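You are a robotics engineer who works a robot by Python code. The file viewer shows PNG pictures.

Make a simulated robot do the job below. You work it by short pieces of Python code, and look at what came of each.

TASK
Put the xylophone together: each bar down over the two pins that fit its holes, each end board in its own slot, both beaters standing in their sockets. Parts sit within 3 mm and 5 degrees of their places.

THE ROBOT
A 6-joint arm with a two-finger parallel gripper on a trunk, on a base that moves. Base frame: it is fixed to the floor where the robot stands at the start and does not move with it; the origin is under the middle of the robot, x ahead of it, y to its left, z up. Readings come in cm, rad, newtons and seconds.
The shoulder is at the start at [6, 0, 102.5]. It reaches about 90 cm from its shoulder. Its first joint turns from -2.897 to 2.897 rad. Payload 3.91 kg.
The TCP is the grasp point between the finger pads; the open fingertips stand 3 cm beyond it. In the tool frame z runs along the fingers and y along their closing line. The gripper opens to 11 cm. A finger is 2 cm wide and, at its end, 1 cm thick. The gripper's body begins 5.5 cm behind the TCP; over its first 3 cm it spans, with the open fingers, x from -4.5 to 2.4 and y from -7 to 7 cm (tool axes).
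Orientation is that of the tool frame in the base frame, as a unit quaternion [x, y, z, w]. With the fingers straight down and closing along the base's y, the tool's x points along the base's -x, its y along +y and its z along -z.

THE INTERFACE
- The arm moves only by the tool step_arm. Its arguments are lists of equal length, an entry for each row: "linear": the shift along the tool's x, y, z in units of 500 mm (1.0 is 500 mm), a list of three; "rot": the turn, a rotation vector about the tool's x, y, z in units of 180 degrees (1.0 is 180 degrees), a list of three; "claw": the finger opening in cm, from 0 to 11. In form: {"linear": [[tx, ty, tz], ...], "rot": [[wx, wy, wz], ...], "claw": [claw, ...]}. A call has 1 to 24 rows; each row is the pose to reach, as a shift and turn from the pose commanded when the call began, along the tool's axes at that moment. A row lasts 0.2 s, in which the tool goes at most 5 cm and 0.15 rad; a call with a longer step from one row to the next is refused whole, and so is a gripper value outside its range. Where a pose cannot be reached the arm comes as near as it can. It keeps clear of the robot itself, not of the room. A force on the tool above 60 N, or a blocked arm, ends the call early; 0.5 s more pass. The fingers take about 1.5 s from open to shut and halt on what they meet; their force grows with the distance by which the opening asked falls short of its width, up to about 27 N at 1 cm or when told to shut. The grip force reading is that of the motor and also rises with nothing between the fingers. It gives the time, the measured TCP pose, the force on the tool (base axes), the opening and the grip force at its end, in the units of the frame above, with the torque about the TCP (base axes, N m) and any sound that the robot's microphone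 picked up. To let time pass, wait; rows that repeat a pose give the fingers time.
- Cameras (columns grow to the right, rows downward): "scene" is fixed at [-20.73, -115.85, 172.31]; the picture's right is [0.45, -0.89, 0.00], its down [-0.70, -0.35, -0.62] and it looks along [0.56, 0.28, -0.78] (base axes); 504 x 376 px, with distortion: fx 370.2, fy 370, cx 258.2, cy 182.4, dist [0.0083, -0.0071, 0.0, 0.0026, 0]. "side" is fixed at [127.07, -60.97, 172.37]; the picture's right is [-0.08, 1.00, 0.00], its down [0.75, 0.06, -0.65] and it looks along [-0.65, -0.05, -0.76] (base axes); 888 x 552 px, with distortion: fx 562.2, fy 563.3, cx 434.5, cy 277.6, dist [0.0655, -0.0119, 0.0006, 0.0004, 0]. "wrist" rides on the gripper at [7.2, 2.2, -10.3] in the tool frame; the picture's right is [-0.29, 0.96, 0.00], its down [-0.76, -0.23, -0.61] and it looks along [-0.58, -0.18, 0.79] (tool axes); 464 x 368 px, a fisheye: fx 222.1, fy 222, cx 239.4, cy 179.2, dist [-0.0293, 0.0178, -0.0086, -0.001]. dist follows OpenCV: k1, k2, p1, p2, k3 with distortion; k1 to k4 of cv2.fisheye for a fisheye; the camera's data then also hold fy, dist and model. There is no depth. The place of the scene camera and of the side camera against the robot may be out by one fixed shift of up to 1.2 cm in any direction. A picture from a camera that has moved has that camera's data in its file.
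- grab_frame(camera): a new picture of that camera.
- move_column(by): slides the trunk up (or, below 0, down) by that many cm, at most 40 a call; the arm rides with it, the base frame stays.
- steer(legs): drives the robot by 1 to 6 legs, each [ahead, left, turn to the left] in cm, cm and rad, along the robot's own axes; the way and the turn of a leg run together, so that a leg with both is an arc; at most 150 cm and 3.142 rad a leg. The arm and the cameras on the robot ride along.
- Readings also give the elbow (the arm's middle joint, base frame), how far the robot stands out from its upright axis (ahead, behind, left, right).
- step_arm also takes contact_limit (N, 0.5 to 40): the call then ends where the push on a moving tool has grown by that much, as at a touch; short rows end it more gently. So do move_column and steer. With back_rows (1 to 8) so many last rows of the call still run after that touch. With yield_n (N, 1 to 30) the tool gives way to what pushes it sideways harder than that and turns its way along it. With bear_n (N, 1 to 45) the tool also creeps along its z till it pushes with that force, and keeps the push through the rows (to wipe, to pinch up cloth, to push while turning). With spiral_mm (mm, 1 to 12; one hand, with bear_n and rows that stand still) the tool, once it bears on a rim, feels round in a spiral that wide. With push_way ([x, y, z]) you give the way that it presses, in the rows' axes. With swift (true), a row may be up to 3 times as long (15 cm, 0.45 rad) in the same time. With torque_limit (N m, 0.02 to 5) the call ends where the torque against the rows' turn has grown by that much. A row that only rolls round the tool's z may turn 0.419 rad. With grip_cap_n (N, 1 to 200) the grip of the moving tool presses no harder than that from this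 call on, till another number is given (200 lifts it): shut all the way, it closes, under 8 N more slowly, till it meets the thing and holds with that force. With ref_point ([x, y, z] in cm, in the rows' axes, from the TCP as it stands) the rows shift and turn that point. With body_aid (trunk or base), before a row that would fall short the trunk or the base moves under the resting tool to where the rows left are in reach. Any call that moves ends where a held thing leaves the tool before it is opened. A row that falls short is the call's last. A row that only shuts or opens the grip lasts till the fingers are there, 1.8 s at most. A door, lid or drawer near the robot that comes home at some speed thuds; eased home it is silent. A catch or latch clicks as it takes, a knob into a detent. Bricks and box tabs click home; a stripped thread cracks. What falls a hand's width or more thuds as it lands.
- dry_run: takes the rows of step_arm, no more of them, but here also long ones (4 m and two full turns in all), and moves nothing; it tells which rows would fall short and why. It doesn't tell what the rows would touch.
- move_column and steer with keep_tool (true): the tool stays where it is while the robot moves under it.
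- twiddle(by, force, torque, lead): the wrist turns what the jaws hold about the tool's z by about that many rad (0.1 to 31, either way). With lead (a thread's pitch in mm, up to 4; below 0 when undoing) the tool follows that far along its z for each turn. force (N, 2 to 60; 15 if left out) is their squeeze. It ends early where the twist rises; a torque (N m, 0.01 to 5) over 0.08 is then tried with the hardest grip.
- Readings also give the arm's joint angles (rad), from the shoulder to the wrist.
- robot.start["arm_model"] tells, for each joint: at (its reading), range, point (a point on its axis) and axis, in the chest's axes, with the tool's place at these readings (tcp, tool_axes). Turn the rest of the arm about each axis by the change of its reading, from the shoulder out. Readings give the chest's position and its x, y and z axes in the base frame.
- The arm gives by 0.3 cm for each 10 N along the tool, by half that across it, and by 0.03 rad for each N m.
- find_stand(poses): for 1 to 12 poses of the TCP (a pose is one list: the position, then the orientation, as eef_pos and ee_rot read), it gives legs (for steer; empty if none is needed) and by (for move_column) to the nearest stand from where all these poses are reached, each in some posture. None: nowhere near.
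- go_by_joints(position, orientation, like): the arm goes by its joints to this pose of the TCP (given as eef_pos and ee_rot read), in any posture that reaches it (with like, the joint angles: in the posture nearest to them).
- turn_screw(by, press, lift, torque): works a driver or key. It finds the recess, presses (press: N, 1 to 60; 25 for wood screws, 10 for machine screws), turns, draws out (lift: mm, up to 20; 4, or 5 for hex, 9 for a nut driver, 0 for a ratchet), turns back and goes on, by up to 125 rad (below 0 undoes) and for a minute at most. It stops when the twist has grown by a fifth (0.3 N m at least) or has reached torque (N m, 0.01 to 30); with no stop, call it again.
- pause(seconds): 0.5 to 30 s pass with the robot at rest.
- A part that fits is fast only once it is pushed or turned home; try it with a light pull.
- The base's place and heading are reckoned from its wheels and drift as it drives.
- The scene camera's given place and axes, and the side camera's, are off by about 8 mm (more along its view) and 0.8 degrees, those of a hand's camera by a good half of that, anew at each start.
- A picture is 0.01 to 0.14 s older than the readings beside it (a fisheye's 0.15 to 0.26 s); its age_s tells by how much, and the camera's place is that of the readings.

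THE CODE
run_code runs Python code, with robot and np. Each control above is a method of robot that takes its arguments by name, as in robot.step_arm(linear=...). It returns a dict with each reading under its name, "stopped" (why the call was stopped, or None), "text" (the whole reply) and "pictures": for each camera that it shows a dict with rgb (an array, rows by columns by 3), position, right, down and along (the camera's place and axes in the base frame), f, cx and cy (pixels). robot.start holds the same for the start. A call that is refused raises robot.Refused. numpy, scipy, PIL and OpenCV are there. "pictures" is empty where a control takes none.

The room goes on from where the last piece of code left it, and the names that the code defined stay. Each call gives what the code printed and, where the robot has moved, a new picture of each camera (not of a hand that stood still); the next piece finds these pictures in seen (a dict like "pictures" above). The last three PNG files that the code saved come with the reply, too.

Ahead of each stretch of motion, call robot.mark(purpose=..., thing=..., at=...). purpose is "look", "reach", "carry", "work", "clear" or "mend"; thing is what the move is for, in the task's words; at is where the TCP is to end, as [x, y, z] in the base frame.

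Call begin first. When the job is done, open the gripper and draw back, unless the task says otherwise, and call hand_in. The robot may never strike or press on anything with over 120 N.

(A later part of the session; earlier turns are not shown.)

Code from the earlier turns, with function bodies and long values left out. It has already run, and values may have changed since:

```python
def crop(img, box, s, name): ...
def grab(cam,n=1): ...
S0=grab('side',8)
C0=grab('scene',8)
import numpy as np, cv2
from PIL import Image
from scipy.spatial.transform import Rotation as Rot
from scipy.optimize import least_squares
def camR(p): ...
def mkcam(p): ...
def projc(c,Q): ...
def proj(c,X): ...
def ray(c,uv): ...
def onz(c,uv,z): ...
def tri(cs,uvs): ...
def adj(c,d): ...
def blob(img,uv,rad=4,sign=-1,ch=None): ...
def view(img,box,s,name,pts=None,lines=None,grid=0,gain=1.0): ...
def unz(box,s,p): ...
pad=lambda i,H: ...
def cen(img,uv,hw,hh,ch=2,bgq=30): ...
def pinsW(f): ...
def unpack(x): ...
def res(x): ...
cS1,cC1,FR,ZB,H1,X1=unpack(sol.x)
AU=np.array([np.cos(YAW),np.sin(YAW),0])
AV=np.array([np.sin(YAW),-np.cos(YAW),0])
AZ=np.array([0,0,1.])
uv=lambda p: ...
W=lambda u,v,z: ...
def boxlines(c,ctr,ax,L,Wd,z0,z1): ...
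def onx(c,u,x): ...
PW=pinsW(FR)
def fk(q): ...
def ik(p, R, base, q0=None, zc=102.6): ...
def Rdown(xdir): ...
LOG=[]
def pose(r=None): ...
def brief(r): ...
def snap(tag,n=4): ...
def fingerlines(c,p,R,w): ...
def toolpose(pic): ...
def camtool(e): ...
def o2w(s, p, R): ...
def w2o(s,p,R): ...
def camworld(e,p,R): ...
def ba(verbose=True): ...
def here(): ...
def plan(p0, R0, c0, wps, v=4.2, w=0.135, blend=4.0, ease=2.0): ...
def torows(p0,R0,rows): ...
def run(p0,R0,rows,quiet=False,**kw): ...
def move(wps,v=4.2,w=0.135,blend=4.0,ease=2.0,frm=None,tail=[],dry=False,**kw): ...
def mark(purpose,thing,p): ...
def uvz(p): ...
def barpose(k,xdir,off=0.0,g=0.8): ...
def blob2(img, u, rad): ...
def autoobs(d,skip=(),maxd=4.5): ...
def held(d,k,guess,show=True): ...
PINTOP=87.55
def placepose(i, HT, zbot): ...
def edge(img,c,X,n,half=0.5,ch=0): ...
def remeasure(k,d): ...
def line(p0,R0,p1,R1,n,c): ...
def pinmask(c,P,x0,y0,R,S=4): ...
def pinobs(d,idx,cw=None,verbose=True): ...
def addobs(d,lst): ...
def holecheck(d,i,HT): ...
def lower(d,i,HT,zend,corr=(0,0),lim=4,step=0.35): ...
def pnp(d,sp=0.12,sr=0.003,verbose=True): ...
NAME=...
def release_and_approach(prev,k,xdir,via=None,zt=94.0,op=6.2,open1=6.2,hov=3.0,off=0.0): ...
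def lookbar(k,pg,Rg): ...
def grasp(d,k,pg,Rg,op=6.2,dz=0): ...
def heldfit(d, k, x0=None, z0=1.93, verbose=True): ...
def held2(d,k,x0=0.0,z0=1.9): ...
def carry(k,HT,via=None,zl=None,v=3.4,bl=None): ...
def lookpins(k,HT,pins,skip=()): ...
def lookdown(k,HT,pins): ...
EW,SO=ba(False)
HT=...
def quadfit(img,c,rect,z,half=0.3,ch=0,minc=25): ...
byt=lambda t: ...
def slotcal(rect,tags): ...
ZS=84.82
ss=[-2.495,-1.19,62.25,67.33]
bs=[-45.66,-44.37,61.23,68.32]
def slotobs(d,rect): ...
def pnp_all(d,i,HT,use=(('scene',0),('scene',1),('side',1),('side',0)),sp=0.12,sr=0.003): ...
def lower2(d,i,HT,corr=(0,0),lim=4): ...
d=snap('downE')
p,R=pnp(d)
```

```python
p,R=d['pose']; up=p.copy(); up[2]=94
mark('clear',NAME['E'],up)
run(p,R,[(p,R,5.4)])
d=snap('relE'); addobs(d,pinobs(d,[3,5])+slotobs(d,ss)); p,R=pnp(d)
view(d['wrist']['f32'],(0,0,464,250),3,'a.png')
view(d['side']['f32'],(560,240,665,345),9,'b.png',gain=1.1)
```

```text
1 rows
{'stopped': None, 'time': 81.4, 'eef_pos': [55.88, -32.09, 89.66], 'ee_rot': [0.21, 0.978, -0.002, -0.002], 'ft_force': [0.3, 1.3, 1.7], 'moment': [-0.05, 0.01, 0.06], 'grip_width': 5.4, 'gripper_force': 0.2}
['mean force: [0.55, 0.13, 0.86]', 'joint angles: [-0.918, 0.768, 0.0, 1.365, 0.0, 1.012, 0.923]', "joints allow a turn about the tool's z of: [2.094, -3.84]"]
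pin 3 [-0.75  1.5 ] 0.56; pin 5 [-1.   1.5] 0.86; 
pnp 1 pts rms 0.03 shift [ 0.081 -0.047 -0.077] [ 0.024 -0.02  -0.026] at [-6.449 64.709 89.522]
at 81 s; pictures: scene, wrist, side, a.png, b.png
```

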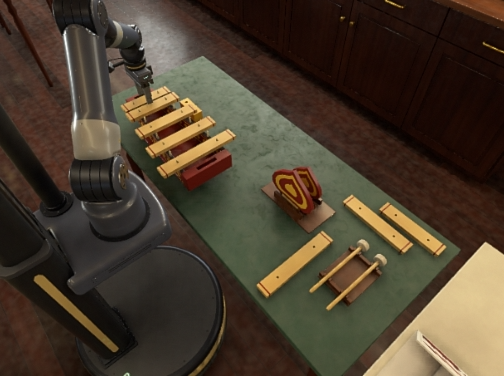

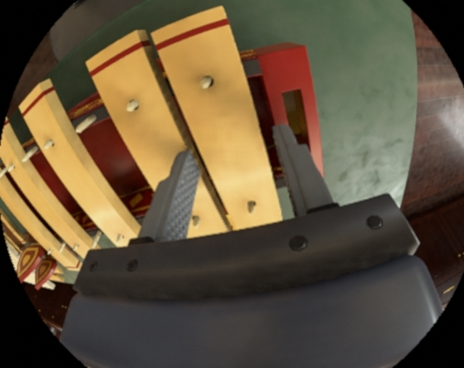

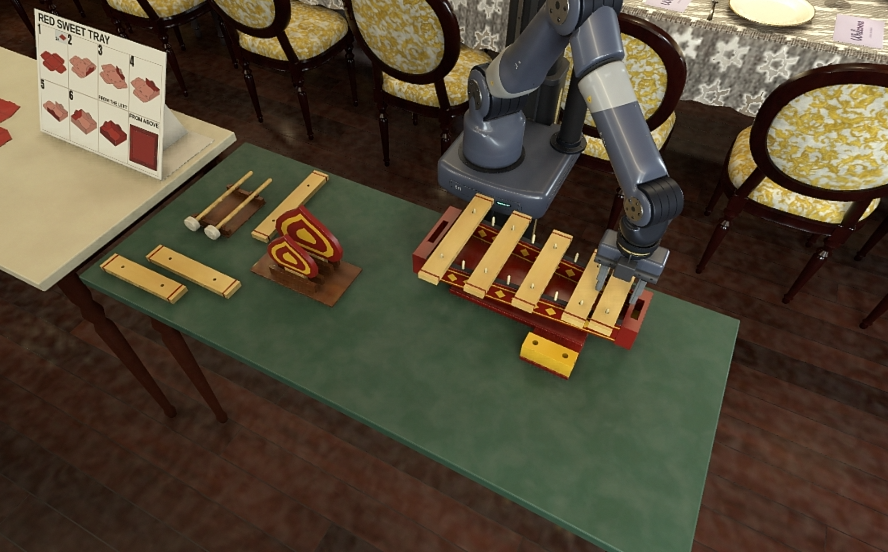

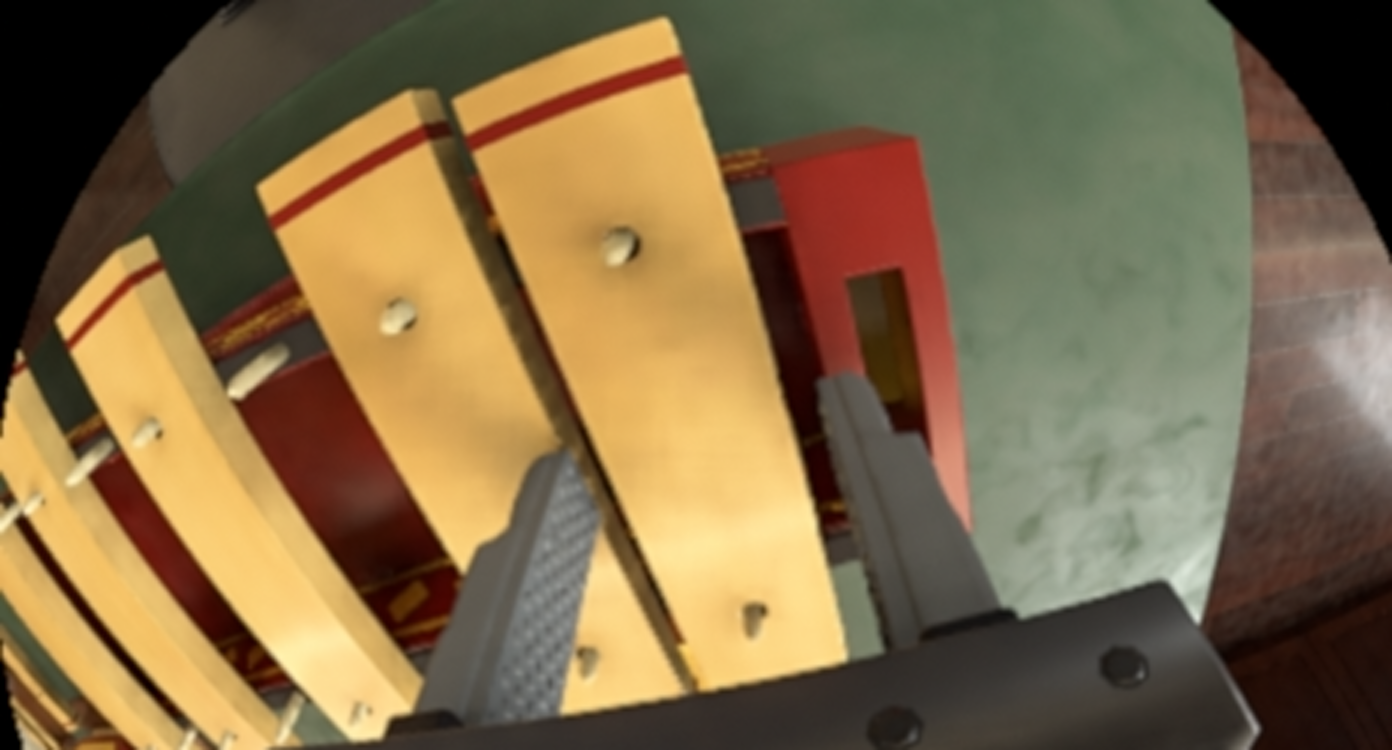

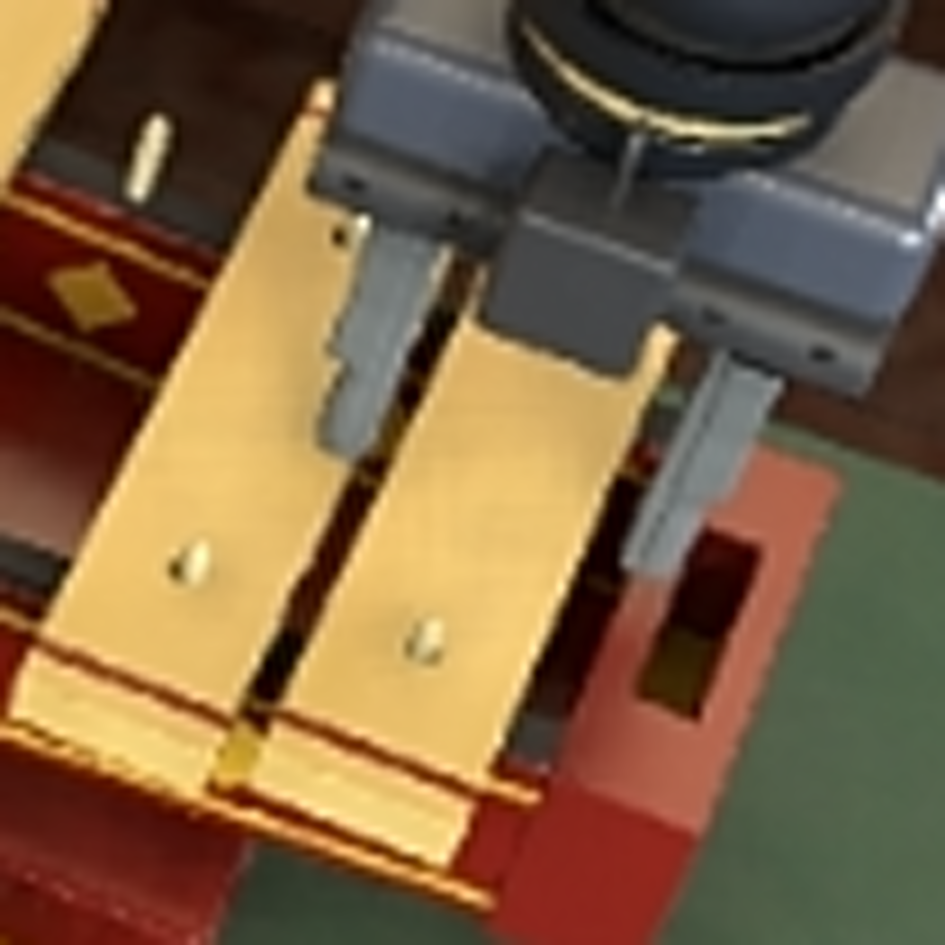

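```python
def rectify(img,c,org,ex,ey,xr,yr,ppc=40,gain=1.3,ticks=True):
    xs=np.arange(xr[0],xr[1],1/ppc); ys=np.arange(yr[1],yr[0],-1/ppc); X,Y=np.meshgrid(xs,ys)
    Pp=org+X.reshape(-1,1)*ex+Y.reshape(-1,1)*ey; U=proj(c,Pp).astype(np.float32)
    im=cv2.remap(img.astype(np.float32),U[:,0].reshape(X.shape),U[:,1].reshape(X.shape),cv2.INTER_CUBIC)
    im=np.clip(im*gain,0,255).astype(np.uint8).copy()
    if ticks:
        for x in range(int(np.ceil(xr[0])),int(xr[1])+1):
            px=int(round((x-xr[0])*ppc)); cv2.line(im,(px,0),(px,8),(255,255,255),1)
            if x%2==0: cv2.putText(im,str(x),(px-12,20),0,0.4,(255,255,255),1)
        for y in range(int(np.ceil(yr[0])),int(yr[1])+1):
            py=int(round((yr[1]-y)*ppc)); cv2.line(im,(0,py),(8,py),(255,255,255),1)
            if y%2==0: cv2.putText(im,str(y),(10,py+4),0,0.4,(255,255,255),1)
    return im
def hs(*ims):
    H=max(i.shape[0] for i in ims); return np.hstack([np.pad(i,((0,H-i.shape[0]),(0,0),(0,0))) for i in ims])
def save(im,n): Image.fromarray(im).save(n)
Sn=grab('side',8); Cn=grab('scene',8)
save(hs(rectify(Sn['f32'],cS1,W(0,85.6,0),AU,AZ,(-78,-60),(75,95),45,1.5),rectify(Cn['f32'],cC1,W(0,78.4,0),AU,AZ,(-78,-60),(75,95),45,1.5)),'a.png')
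L=byt('stand1'); a=view(L['wrist']['f32'],(95,85,235,195),7,None,gain=1.4,grid=10)
L=byt('overC'); b=view(L['wrist']['f32'],(55,125,200,255),6,None,gain=1.4,grid=10)
save(hs(a,b),'b.png')
L=byt('gripD'); a=view(L['wrist']['f32'],(250,0,464,260),4,None,gain=1.8,grid=20)
L=byt('hoverD'); b=view(L['wrist']['f32'],(250,0,464,260),4,None,gain=1.8,grid=20)
save(hs(a,b),'c.png')
```

```text
at 81 s; pictures: a.png, b.png, c.png
```

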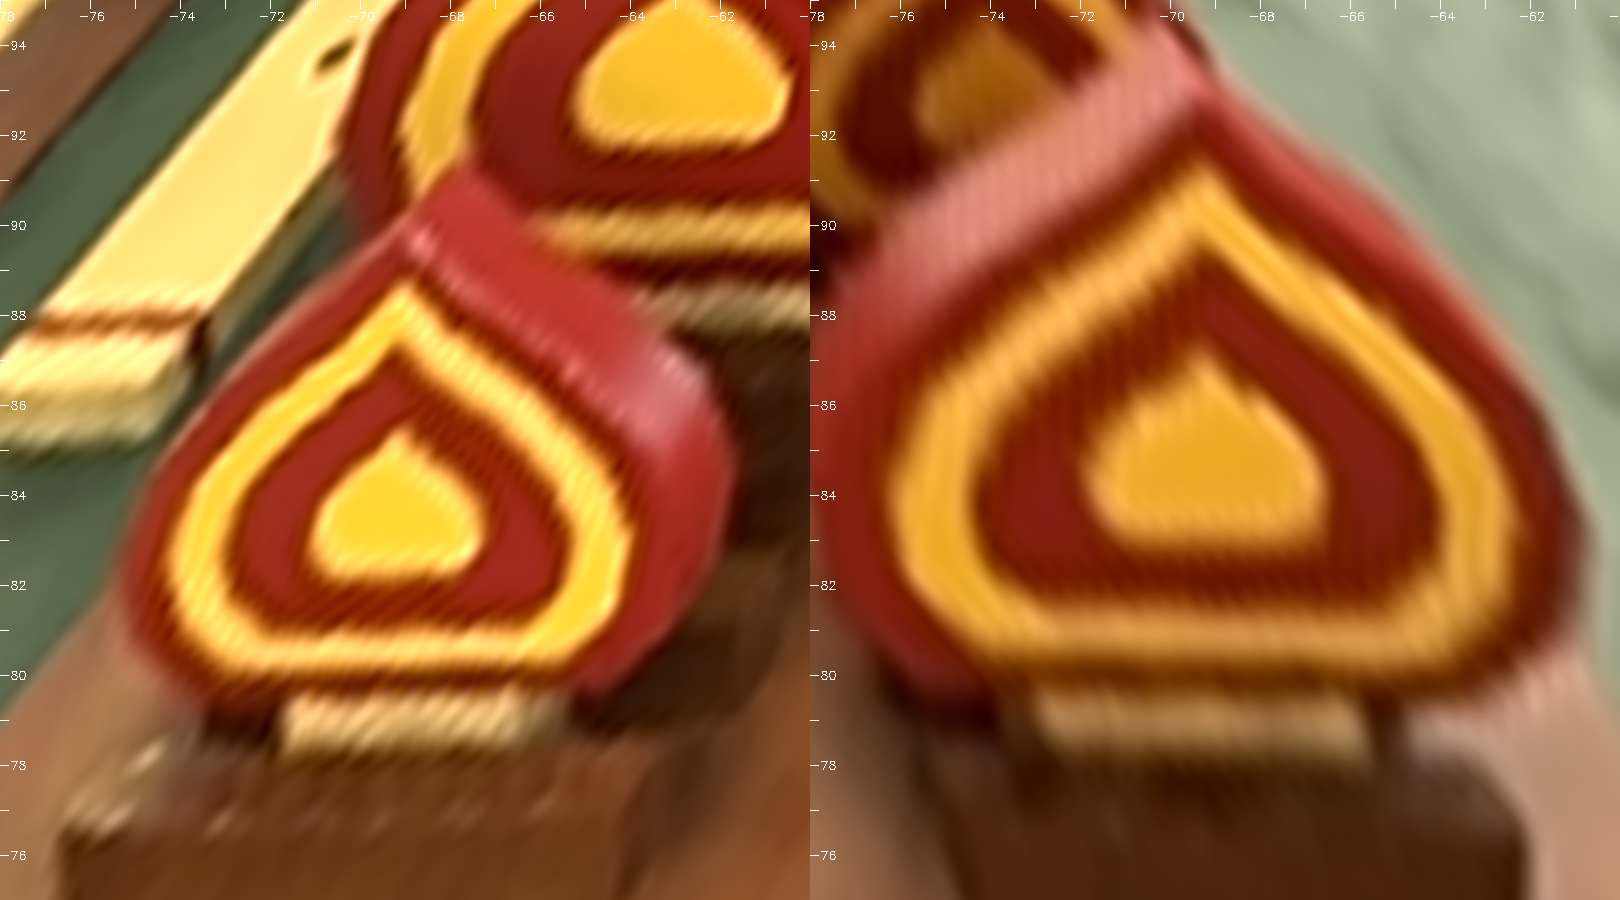

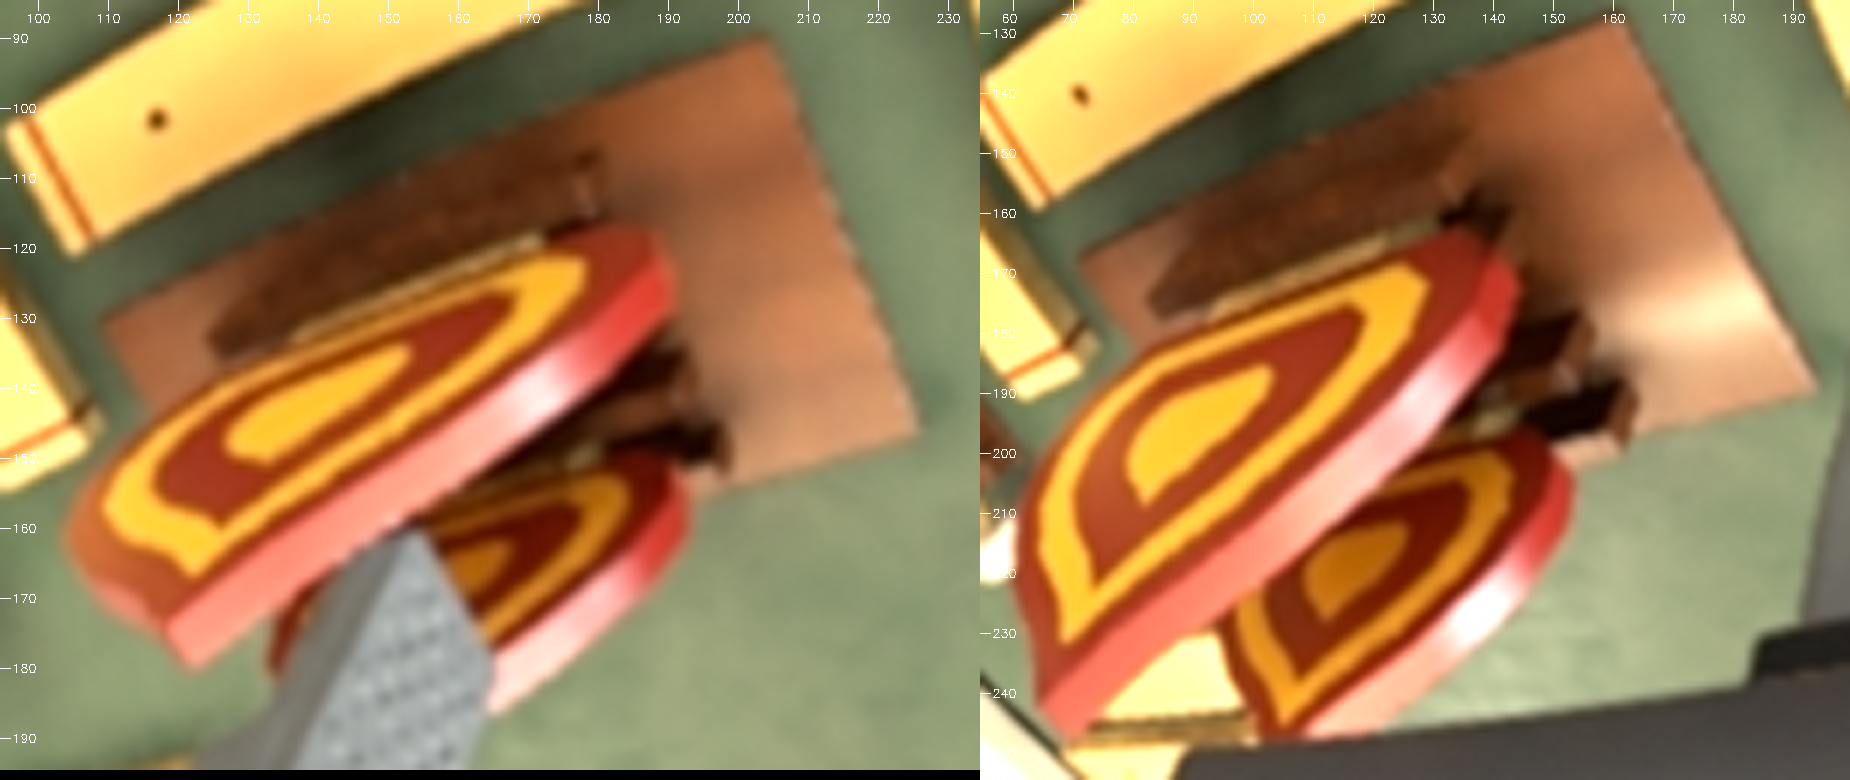

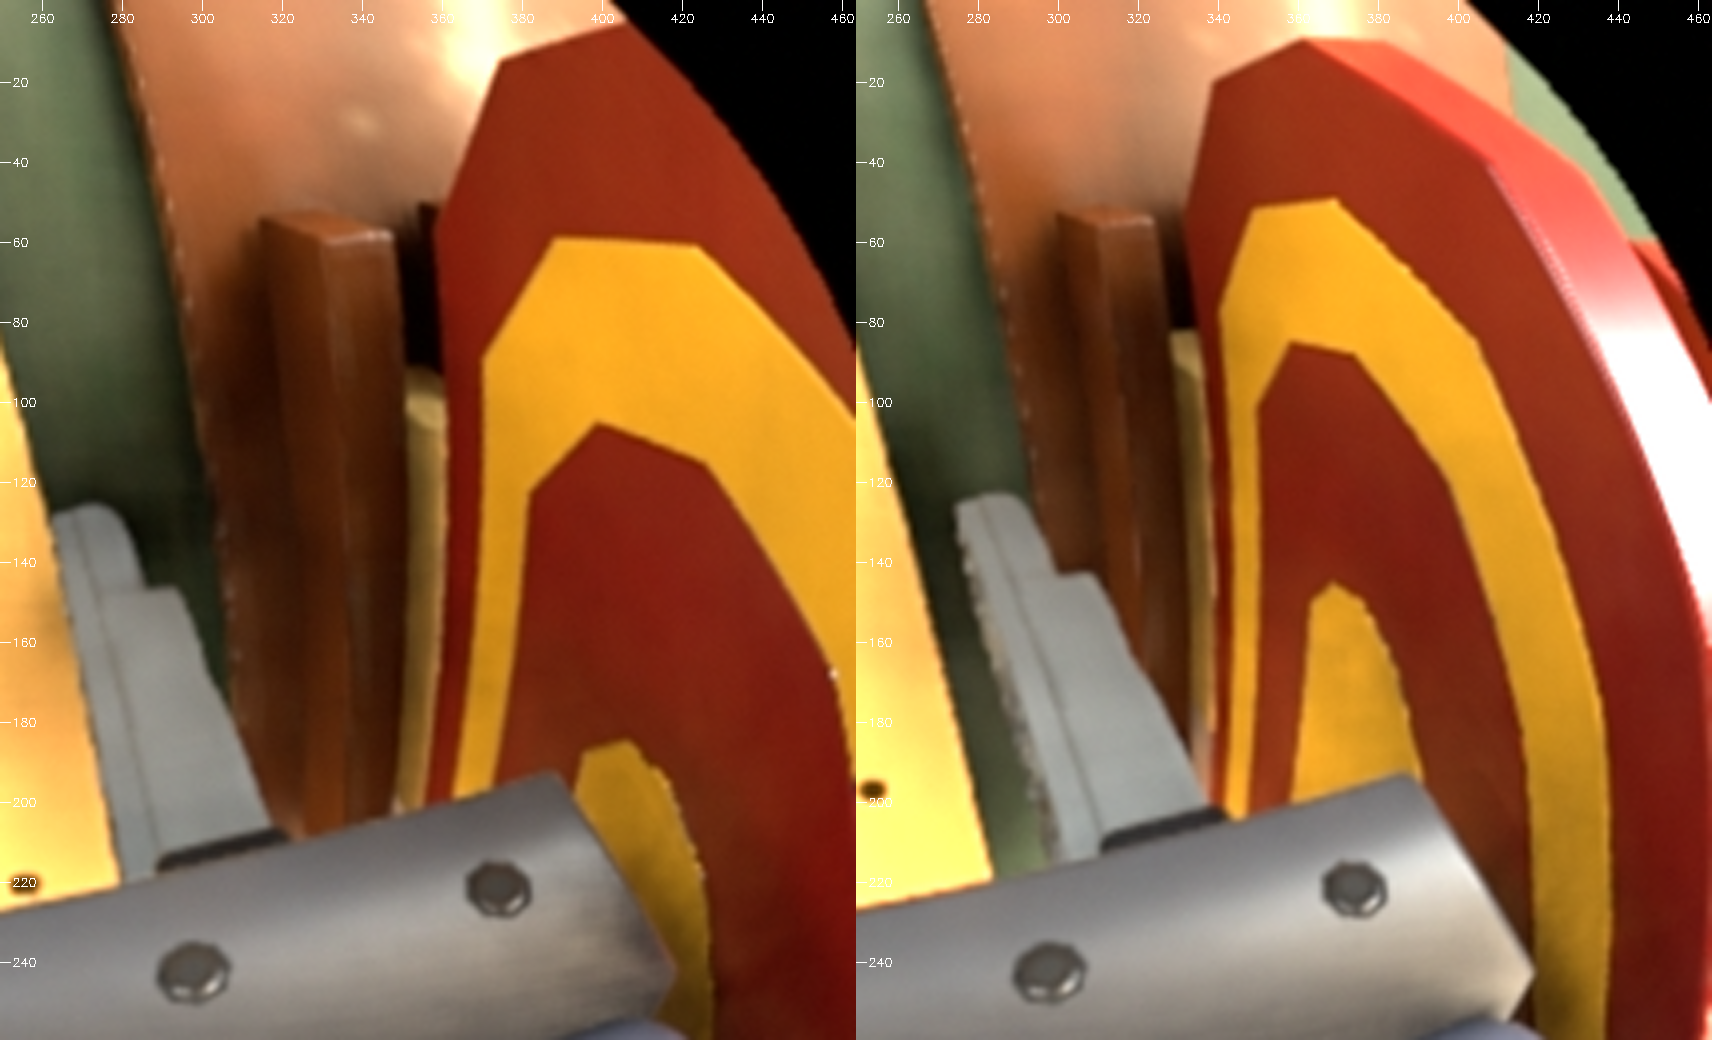

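```python
from scipy.optimize import minimize
def yel(img):
    f=img.astype(np.float32); return np.clip((f[...,1]/(f[...,0]+8)-0.3)/0.3,0,1)
def samp(g,c,Pp):
    U=proj(c,Pp.reshape(-1,3)).astype(np.float32); sh=Pp.shape[:2]
    return cv2.remap(g,U[:,0].reshape(sh),U[:,1].reshape(sh),cv2.INTER_LINEAR)
def facegrid(u0,v0,yaw,off,xs,zs,lean=0):
    ex=AU*np.cos(yaw)+AV*np.sin(yaw); n=-AU*np.sin(yaw)+AV*np.cos(yaw); X,Z=np.meshgrid(xs,zs)
    return W(u0,v0,0)+X[...,None]*ex+Z[...,None]*AZ+(off+lean*(Z[...,None]-84))*n
def leafmask(xs,zs,s):
    X,Z=np.meshgrid(xs,zs); h=(Z-79.6)/s
    hw=np.interp(h,[0.3,1.5,3.3,6,9,12.4],[5.3,6.9,7.5,6.6,3.8,0.3],left=0,right=0)*s
    return np.abs(X)<hw
def ncc(a,b,m):
    a=a[m]-a[m].mean(); b=b[m]-b[m].mean(); return (a*b).sum()/np.sqrt((a*a).sum()*(b*b).sum())
xs=np.arange(-8,8.01,0.1); zs=np.arange(79,94,0.1); mB=leafmask(xs,zs,1.0)
vw=[(yel(Cn['f32']),cC1,-1)]+[(yel(byt(t)['wrist']['f32']),camworld(EW,*byt(t)['pose']),-1) for t in ('stand1','overC')]+[(yel(Sn['f32']),cS1,1)]
X_,Z_=np.meshgrid(xs,zs)
def costB(x,ret=False):
    ims=[samp(g,c,facegrid(x[0],x[1],x[2],sg*x[3]/2,xs,zs,x[4])) for g,c,sg in vw]
    if ret: return ims
    ms=[mB,mB,mB,mB&((Z_>85.5)|(X_>0.5))]; t=0
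    for i in range(4):
        for j in range(i): t+=ncc(ims[i],ims[j],ms[i]&ms[j])
    for i in range(3): t+=ncc(ims[i],ims[i][:,::-1],mB)
    return -t/9
s=minimize(costB,[-69.2,79.05,0,1.3,0],method='Nelder-Mead',options=dict(initial_simplex=np.array([-69.2,79.05,0,1.3,0])+np.vstack([np.zeros(5),np.diag([.2,.2,.02,.2,.01])]),xatol=1e-3,fatol=1e-5))
print('big',s.x,np.degrees(s.x[2]),s.fun); BB=s.x; imsB=costB(s.x,True)
mS=leafmask(xs,zs,0.76)
vw2=[(yel(Sn['f32']),cS1,1),(yel(Cn['f32']),cC1,-1),vw[2]]
def costS(x,ret=False):
    ims=[samp(g,c,facegrid(x[0],x[1],x[2],sg*BB[3]/2,xs,zs,x[3])) for g,c,sg in vw2]
    if ret: return ims
    ms=[mS,mS&(Z_>84.0+0.85*X_),mS&(X_>0.3)]; 
    return -(ncc(ims[0],ims[0][:,::-1],mS)+ncc(ims[0],ims[1],ms[1])+ncc(ims[0],ims[2],ms[2]))/3
x0=np.array([-69.15,85.0,BB[2],0]); s=minimize(costS,x0,method='Nelder-Mead',options=dict(initial_simplex=x0+np.vstack([np.zeros(4),np.diag([.2,.2,.02,.01])]),xatol=1e-3,fatol=1e-5))
print('small',s.x,np.degrees(s.x[2]),s.fun); SB=s.x; imsS=costS(s.x,True)
f=lambda i,m:cv2.resize((np.dstack([i,i,np.maximum(i,0.3*m)])[::-1]*255).astype(np.uint8),None,fx=2.5,fy=2.5)
save(np.vstack([hs(*[f(i,mB) for i in imsB]),hs(*[f(i,mS) for i in imsS+[imsS[0]*0]])]),'a.png')
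```

```text
big [-69.274  78.977  -0.02    1.229   0.006] -1.1461771195809676 -0.857252836227417
small [-69.131  85.005  -0.021  -0.005] -1.1809796142755673 -0.9259467124938965
at 81 s; pictures: a.png
```

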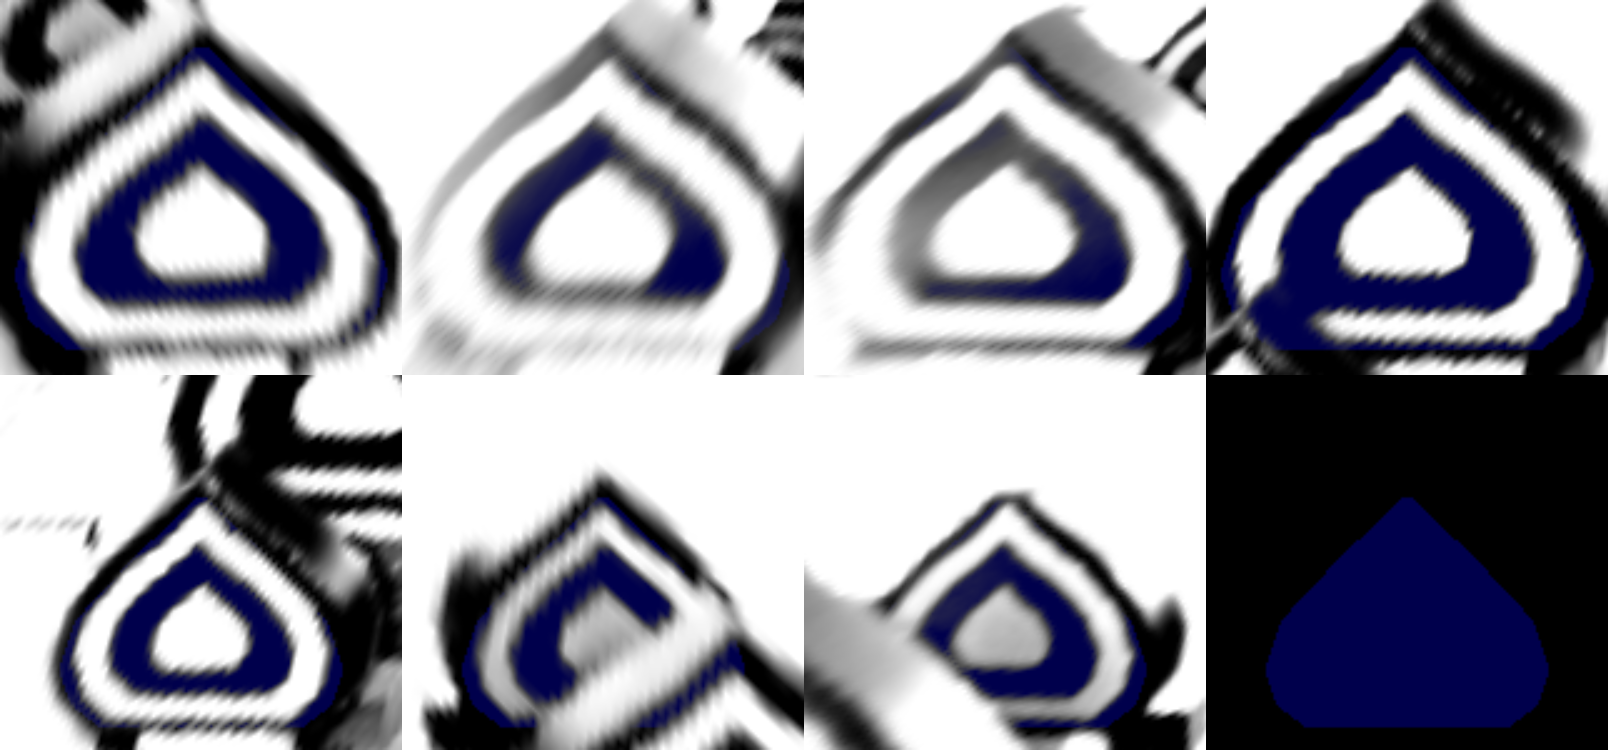

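```python
def boardaxes(b):
    ex=AU*np.cos(b[2])+AV*np.sin(b[2]); return ex
p,R=d['pose']; pg=W(-69.17,85.0,88.15); Rg=Rdown(boardaxes(SB))
Rm=lambda t:R@Rot.from_rotvec(Rot.from_matrix(R.T@Rg).as_rotvec()*t).as_matrix()
up=p.copy(); up[2]=95
mark('reach','small end board',pg)
move([(up,R,5.4),(W(-40,79,98.5),Rm(0.6),4.2),(pg+AZ*10,Rg,3.6),(pg+AZ*5.5,Rg,3.6)],frm=(p,R),blend=[2.5,10,3],v=4.6,w=0.142)
d=snap('hoverS'); autoobs(d); p,R=pnp(d); cw=camworld(EW,p,R)
def leaf(b,s,off,top):
    # outline of a board face
    h=np.array([0,1.3,3.6,6.5,9.5,13.4])*s; w=np.array([5.8,7.6,8.2,7.1,4.2,0])*s
    X=np.r_[w,-w[::-1],w[0]]; Z=np.r_[h,h[::-1],0]+79.55
    ex=boardaxes(b); n=np.cross(ex,AZ)
    return W(b[0],b[1],0)+X[:,None]*ex+Z[:,None]*AZ+n*off
dens=lambda Pp:np.vstack([np.linspace(a,b,6) for a,b in zip(Pp[:-1],Pp[1:])])
view(d['wrist']['f32'],(0,0,464,250),4,'a.png',gain=1.2,lines=[proj(cw,dens(leaf(b,s,o,0))) for b,s in ((SB,0.775),(BB,1)) for o in (0.6,-0.6)])
print(uvz(p),np.degrees(Rot.from_matrix(Rg@R.T).as_rotvec()))
```

```text
19 rows
{'stopped': None, 'time': 86.6, 'eef_pos': [48.31, -97.71, 93.61], 'ee_rot': [0.836, 0.549, 0.002, -0.001], 'ft_force': [-1.1, 0.6, -0.2], 'moment': [0.03, -0.03, -0.04], 'grip_width': 3.63, 'gripper_force': 0.1}
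['joint angles: [0.44, 0.831, 0.0, 1.115, 0.005, 1.196, 1.122]', "joints allow a turn about the tool's z of: [1.745, -4.014]"]
F0 [-0.41 -0.28] dia 0.54; G1 [-0.41 -0.54] dia 0.55; 
pnp 2 pts rms 0.03 shift [-0.063  0.032  0.023] [-0.062 -0.025  0.006] at [-69.369  85.129  93.466]
[-69.369  85.129  93.466] [-0.248  0.159  0.133]
at 87 s; pictures: scene, wrist, side, a.png
```

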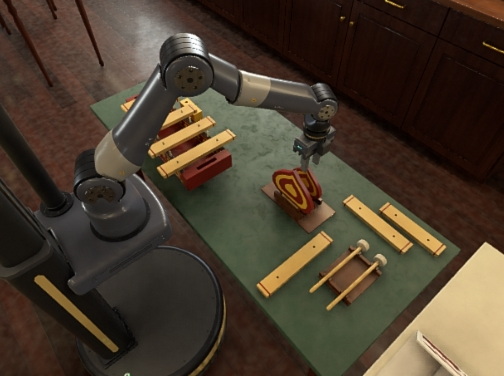

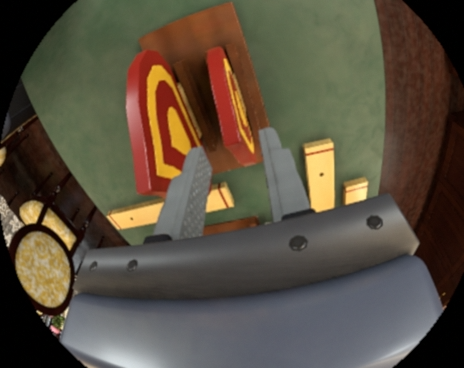

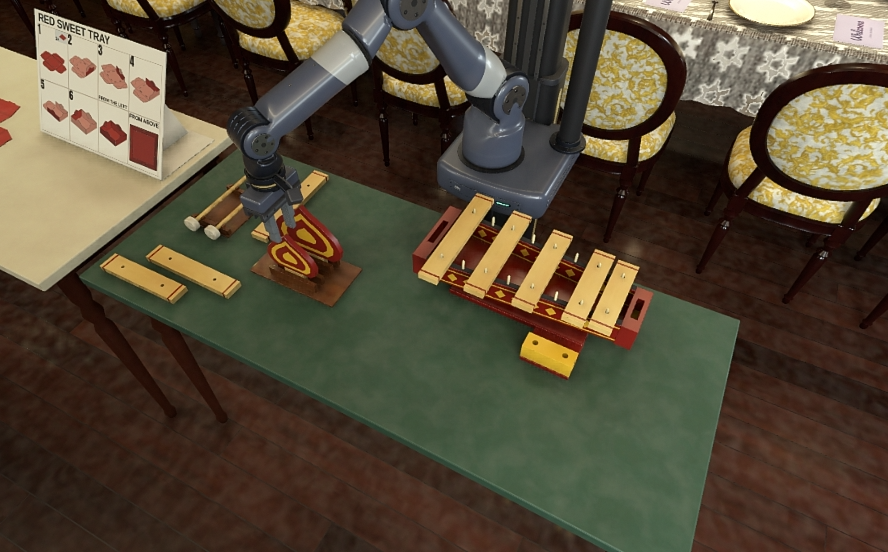

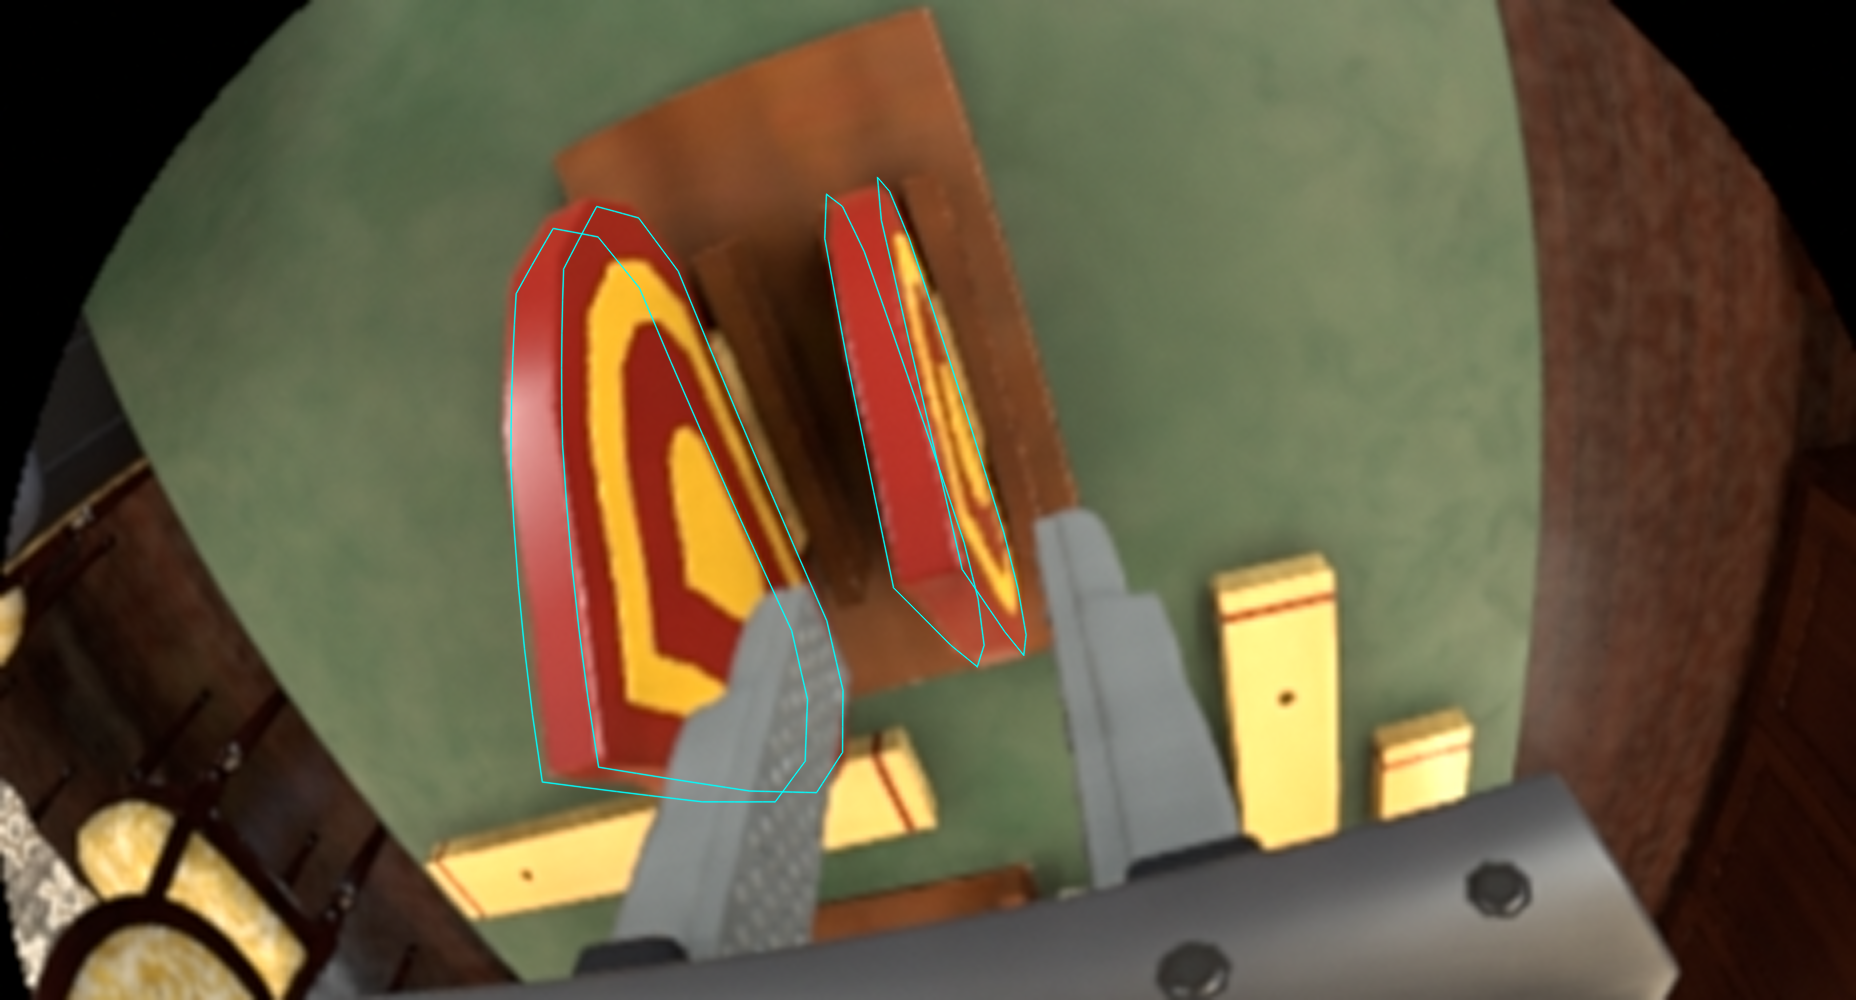

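```python
p,R=d['pose']
r=move([(pg,Rg,3.6)],frm=(p,R),v=1.8,ease=1.5,tail=[0])
d=snap('gripS'); autoobs(d); p,R=pnp(d); cw=camworld(EW,p,R)
view(d['wrist']['f32'],(0,0,464,250),4,'a.png',gain=1.2,lines=[proj(cw,dens(leaf(b,s,o,0))) for b,s in ((SB,0.775),(BB,1)) for o in (0.6,-0.6)])
print(uvz(p),np.degrees(Rot.from_matrix(Rg@R.T).as_rotvec()))
view(d['side']['f32'],(235,170,370,312),7,'b.png',gain=1.3)
```

```text
6 rows
{'stopped': None, 'time': 88.6, 'eef_pos': [48.29, -97.57, 88.18], 'ee_rot': [0.836, 0.549, -0.003, 0.0], 'ft_force': [0.4, -0.7, 0.0], 'moment': [0.02, -0.04, 0.02], 'grip_width': 1.16, 'gripper_force': 26.6}
['joint angles: [0.433, 0.901, 0.0, 1.168, -0.007, 1.072, 1.134]', "joints allow a turn about the tool's z of: [1.745, -4.014]"]
G1 [-0.39  0.25] dia 0.49; 
pnp 1 pts rms 0.03 shift [ 0.018  0.043 -0.004] [ 0.002 -0.017  0.028] at [-69.151  85.019  88.119]
[-69.151  85.019  88.119] [ 0.305 -0.19   0.132]
at 89 s; pictures: scene, wrist, side, a.png, b.png
```

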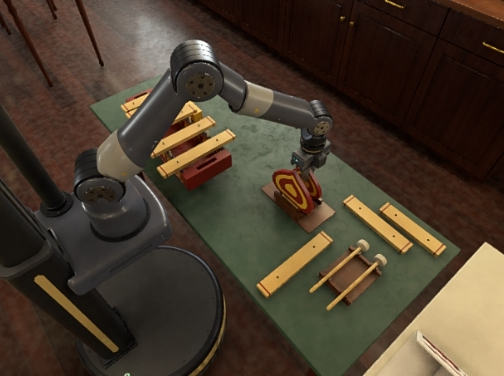

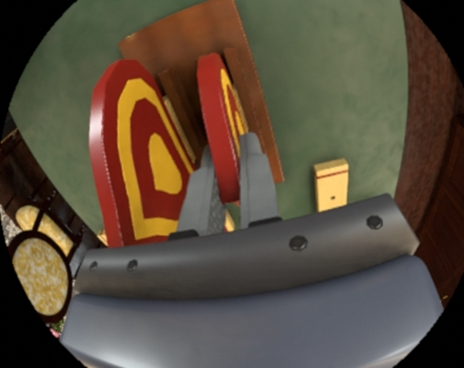

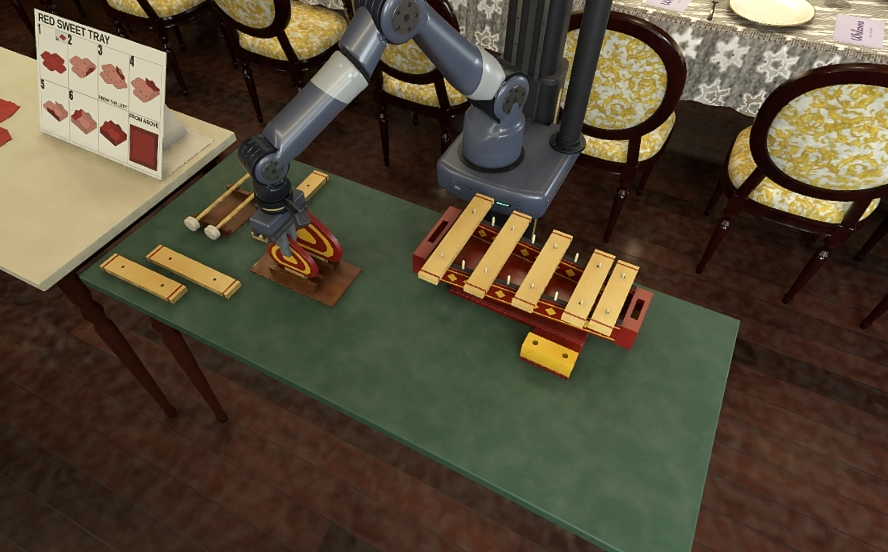

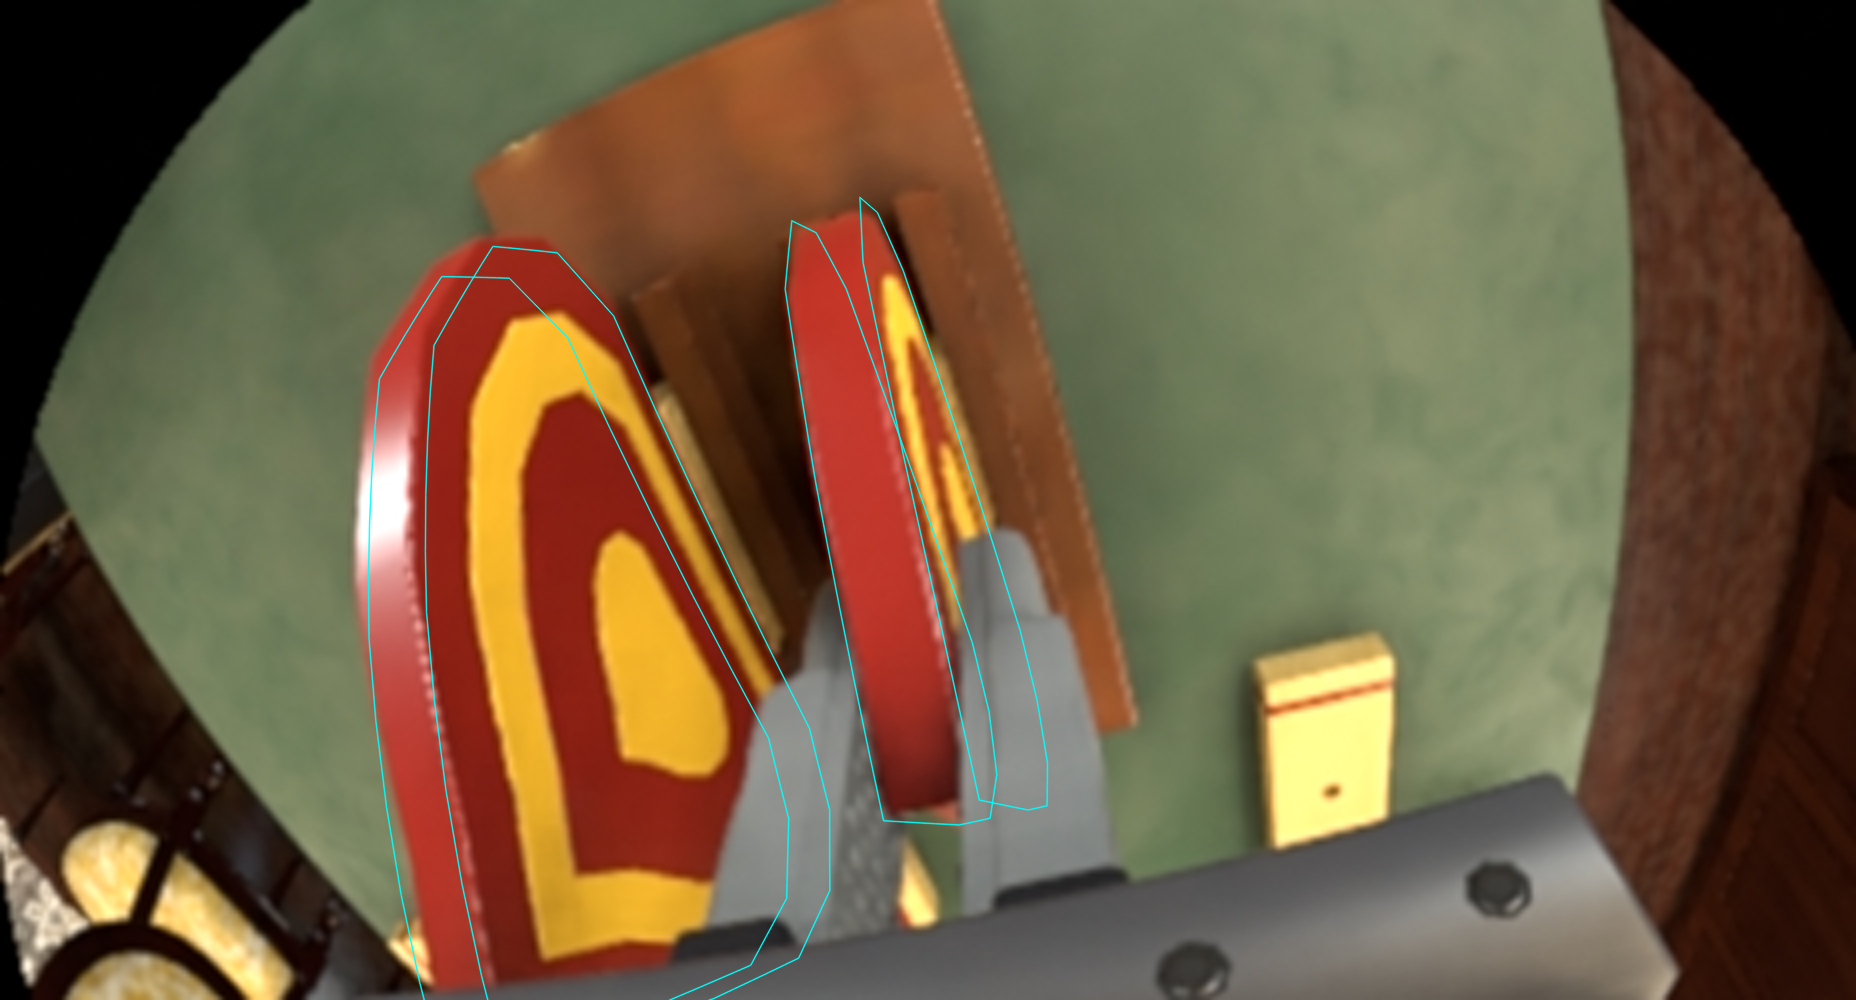

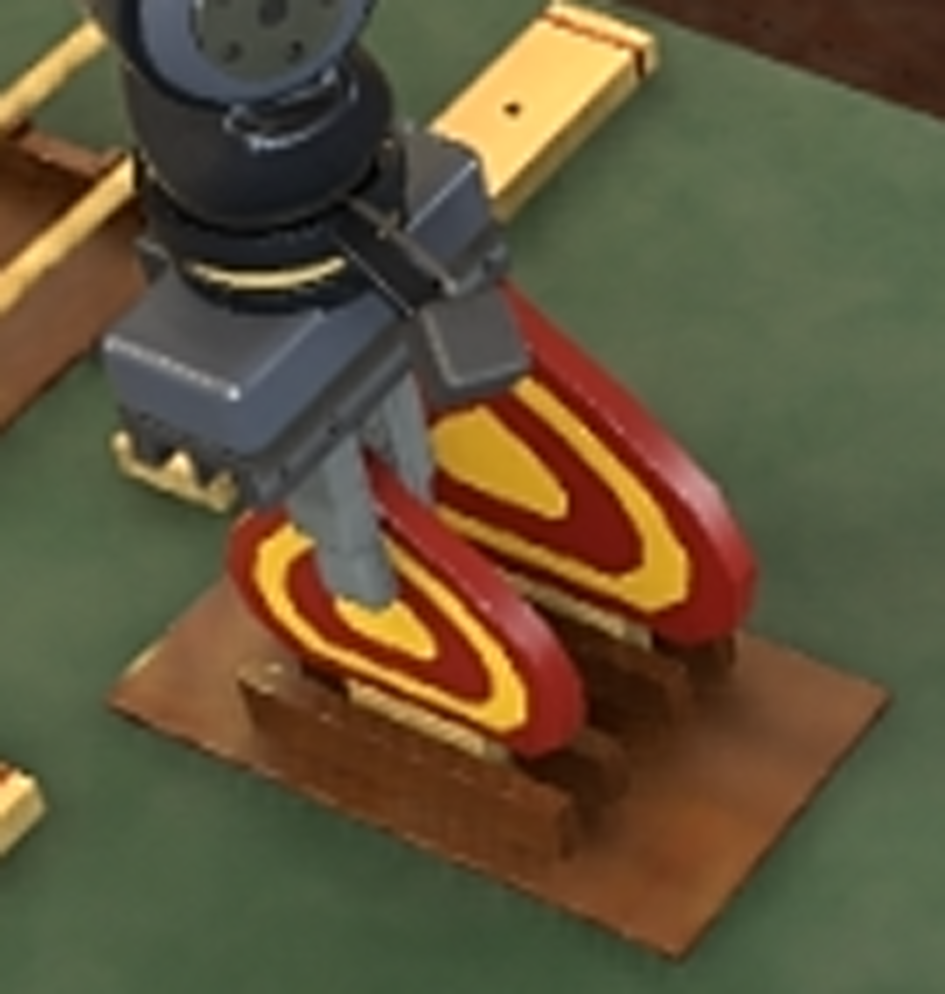

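```python
p,R=d['pose']; PGS=(p.copy(),R.copy())
ZT=11.8; Rp=Rdown(-AV); pp=W(-1.84,64.79,ZS+0.8+ZT)
Rm=lambda t:R@Rot.from_rotvec(Rot.from_matrix(R.T@Rp).as_rotvec()*t).as_matrix()
mark('carry','small end board',pp)
r=move([(p+AZ*9.5,R,0),(W(-50,83,101.8),Rm(0.2),0),(pp+AZ*4.4,Rp,0),(pp,Rp,0)],frm=(p,R),blend=[4,8,2.2],v=4.2,ease=3.5,w=0.14)
d=snap('overS'); addobs(d,pinobs(d,[3,5])); p,R=pnp(d); cw=camworld(EW,p,R)
def rectl(rect,z): 
    u0,u1,v0,v1=rect; return dens(np.array([W(u0,v0,z),W(u1,v0,z),W(u1,v1,z),W(u0,v1,z),W(u0,v0,z)]))
view(d['wrist']['f32'],(100,10,340,200),7,'a.png',gain=1.3,grid=20)
view(d['side']['f32'],(600,235,700,350),10,'b.png',gain=1.3,grid=10)
view(d['scene']['f32'],(105,40,185,125),12,'c.png',gain=1.3,grid=10)
```

```text
24 rows
{'stopped': None, 'time': 94.4, 'eef_pos': [57.34, -27.88, 97.78], 'ee_rot': [0.212, 0.977, 0.002, -0.001], 'ft_force': [1.2, -0.3, -0.3], 'moment': [-0.02, 0.0, -0.05], 'grip_width': 1.15, 'gripper_force': 27.3}
['joint angles: [-0.972, 0.737, 0.0, 1.147, 0.005, 1.258, 0.979]', "joints allow a turn about the tool's z of: [1.92, -3.84]"]
pin 3 [-1.   0.5] 0.74; pin 5 [-2.    0.75] 0.96; 
pnp 1 pts rms 0.07 shift [ 0.157  0.044 -0.124] [ 0.074 -0.07  -0.002] at [-1.917 64.389 97.522]
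at 94 s; pictures: scene, wrist, side, a.png, b.png, c.png
```

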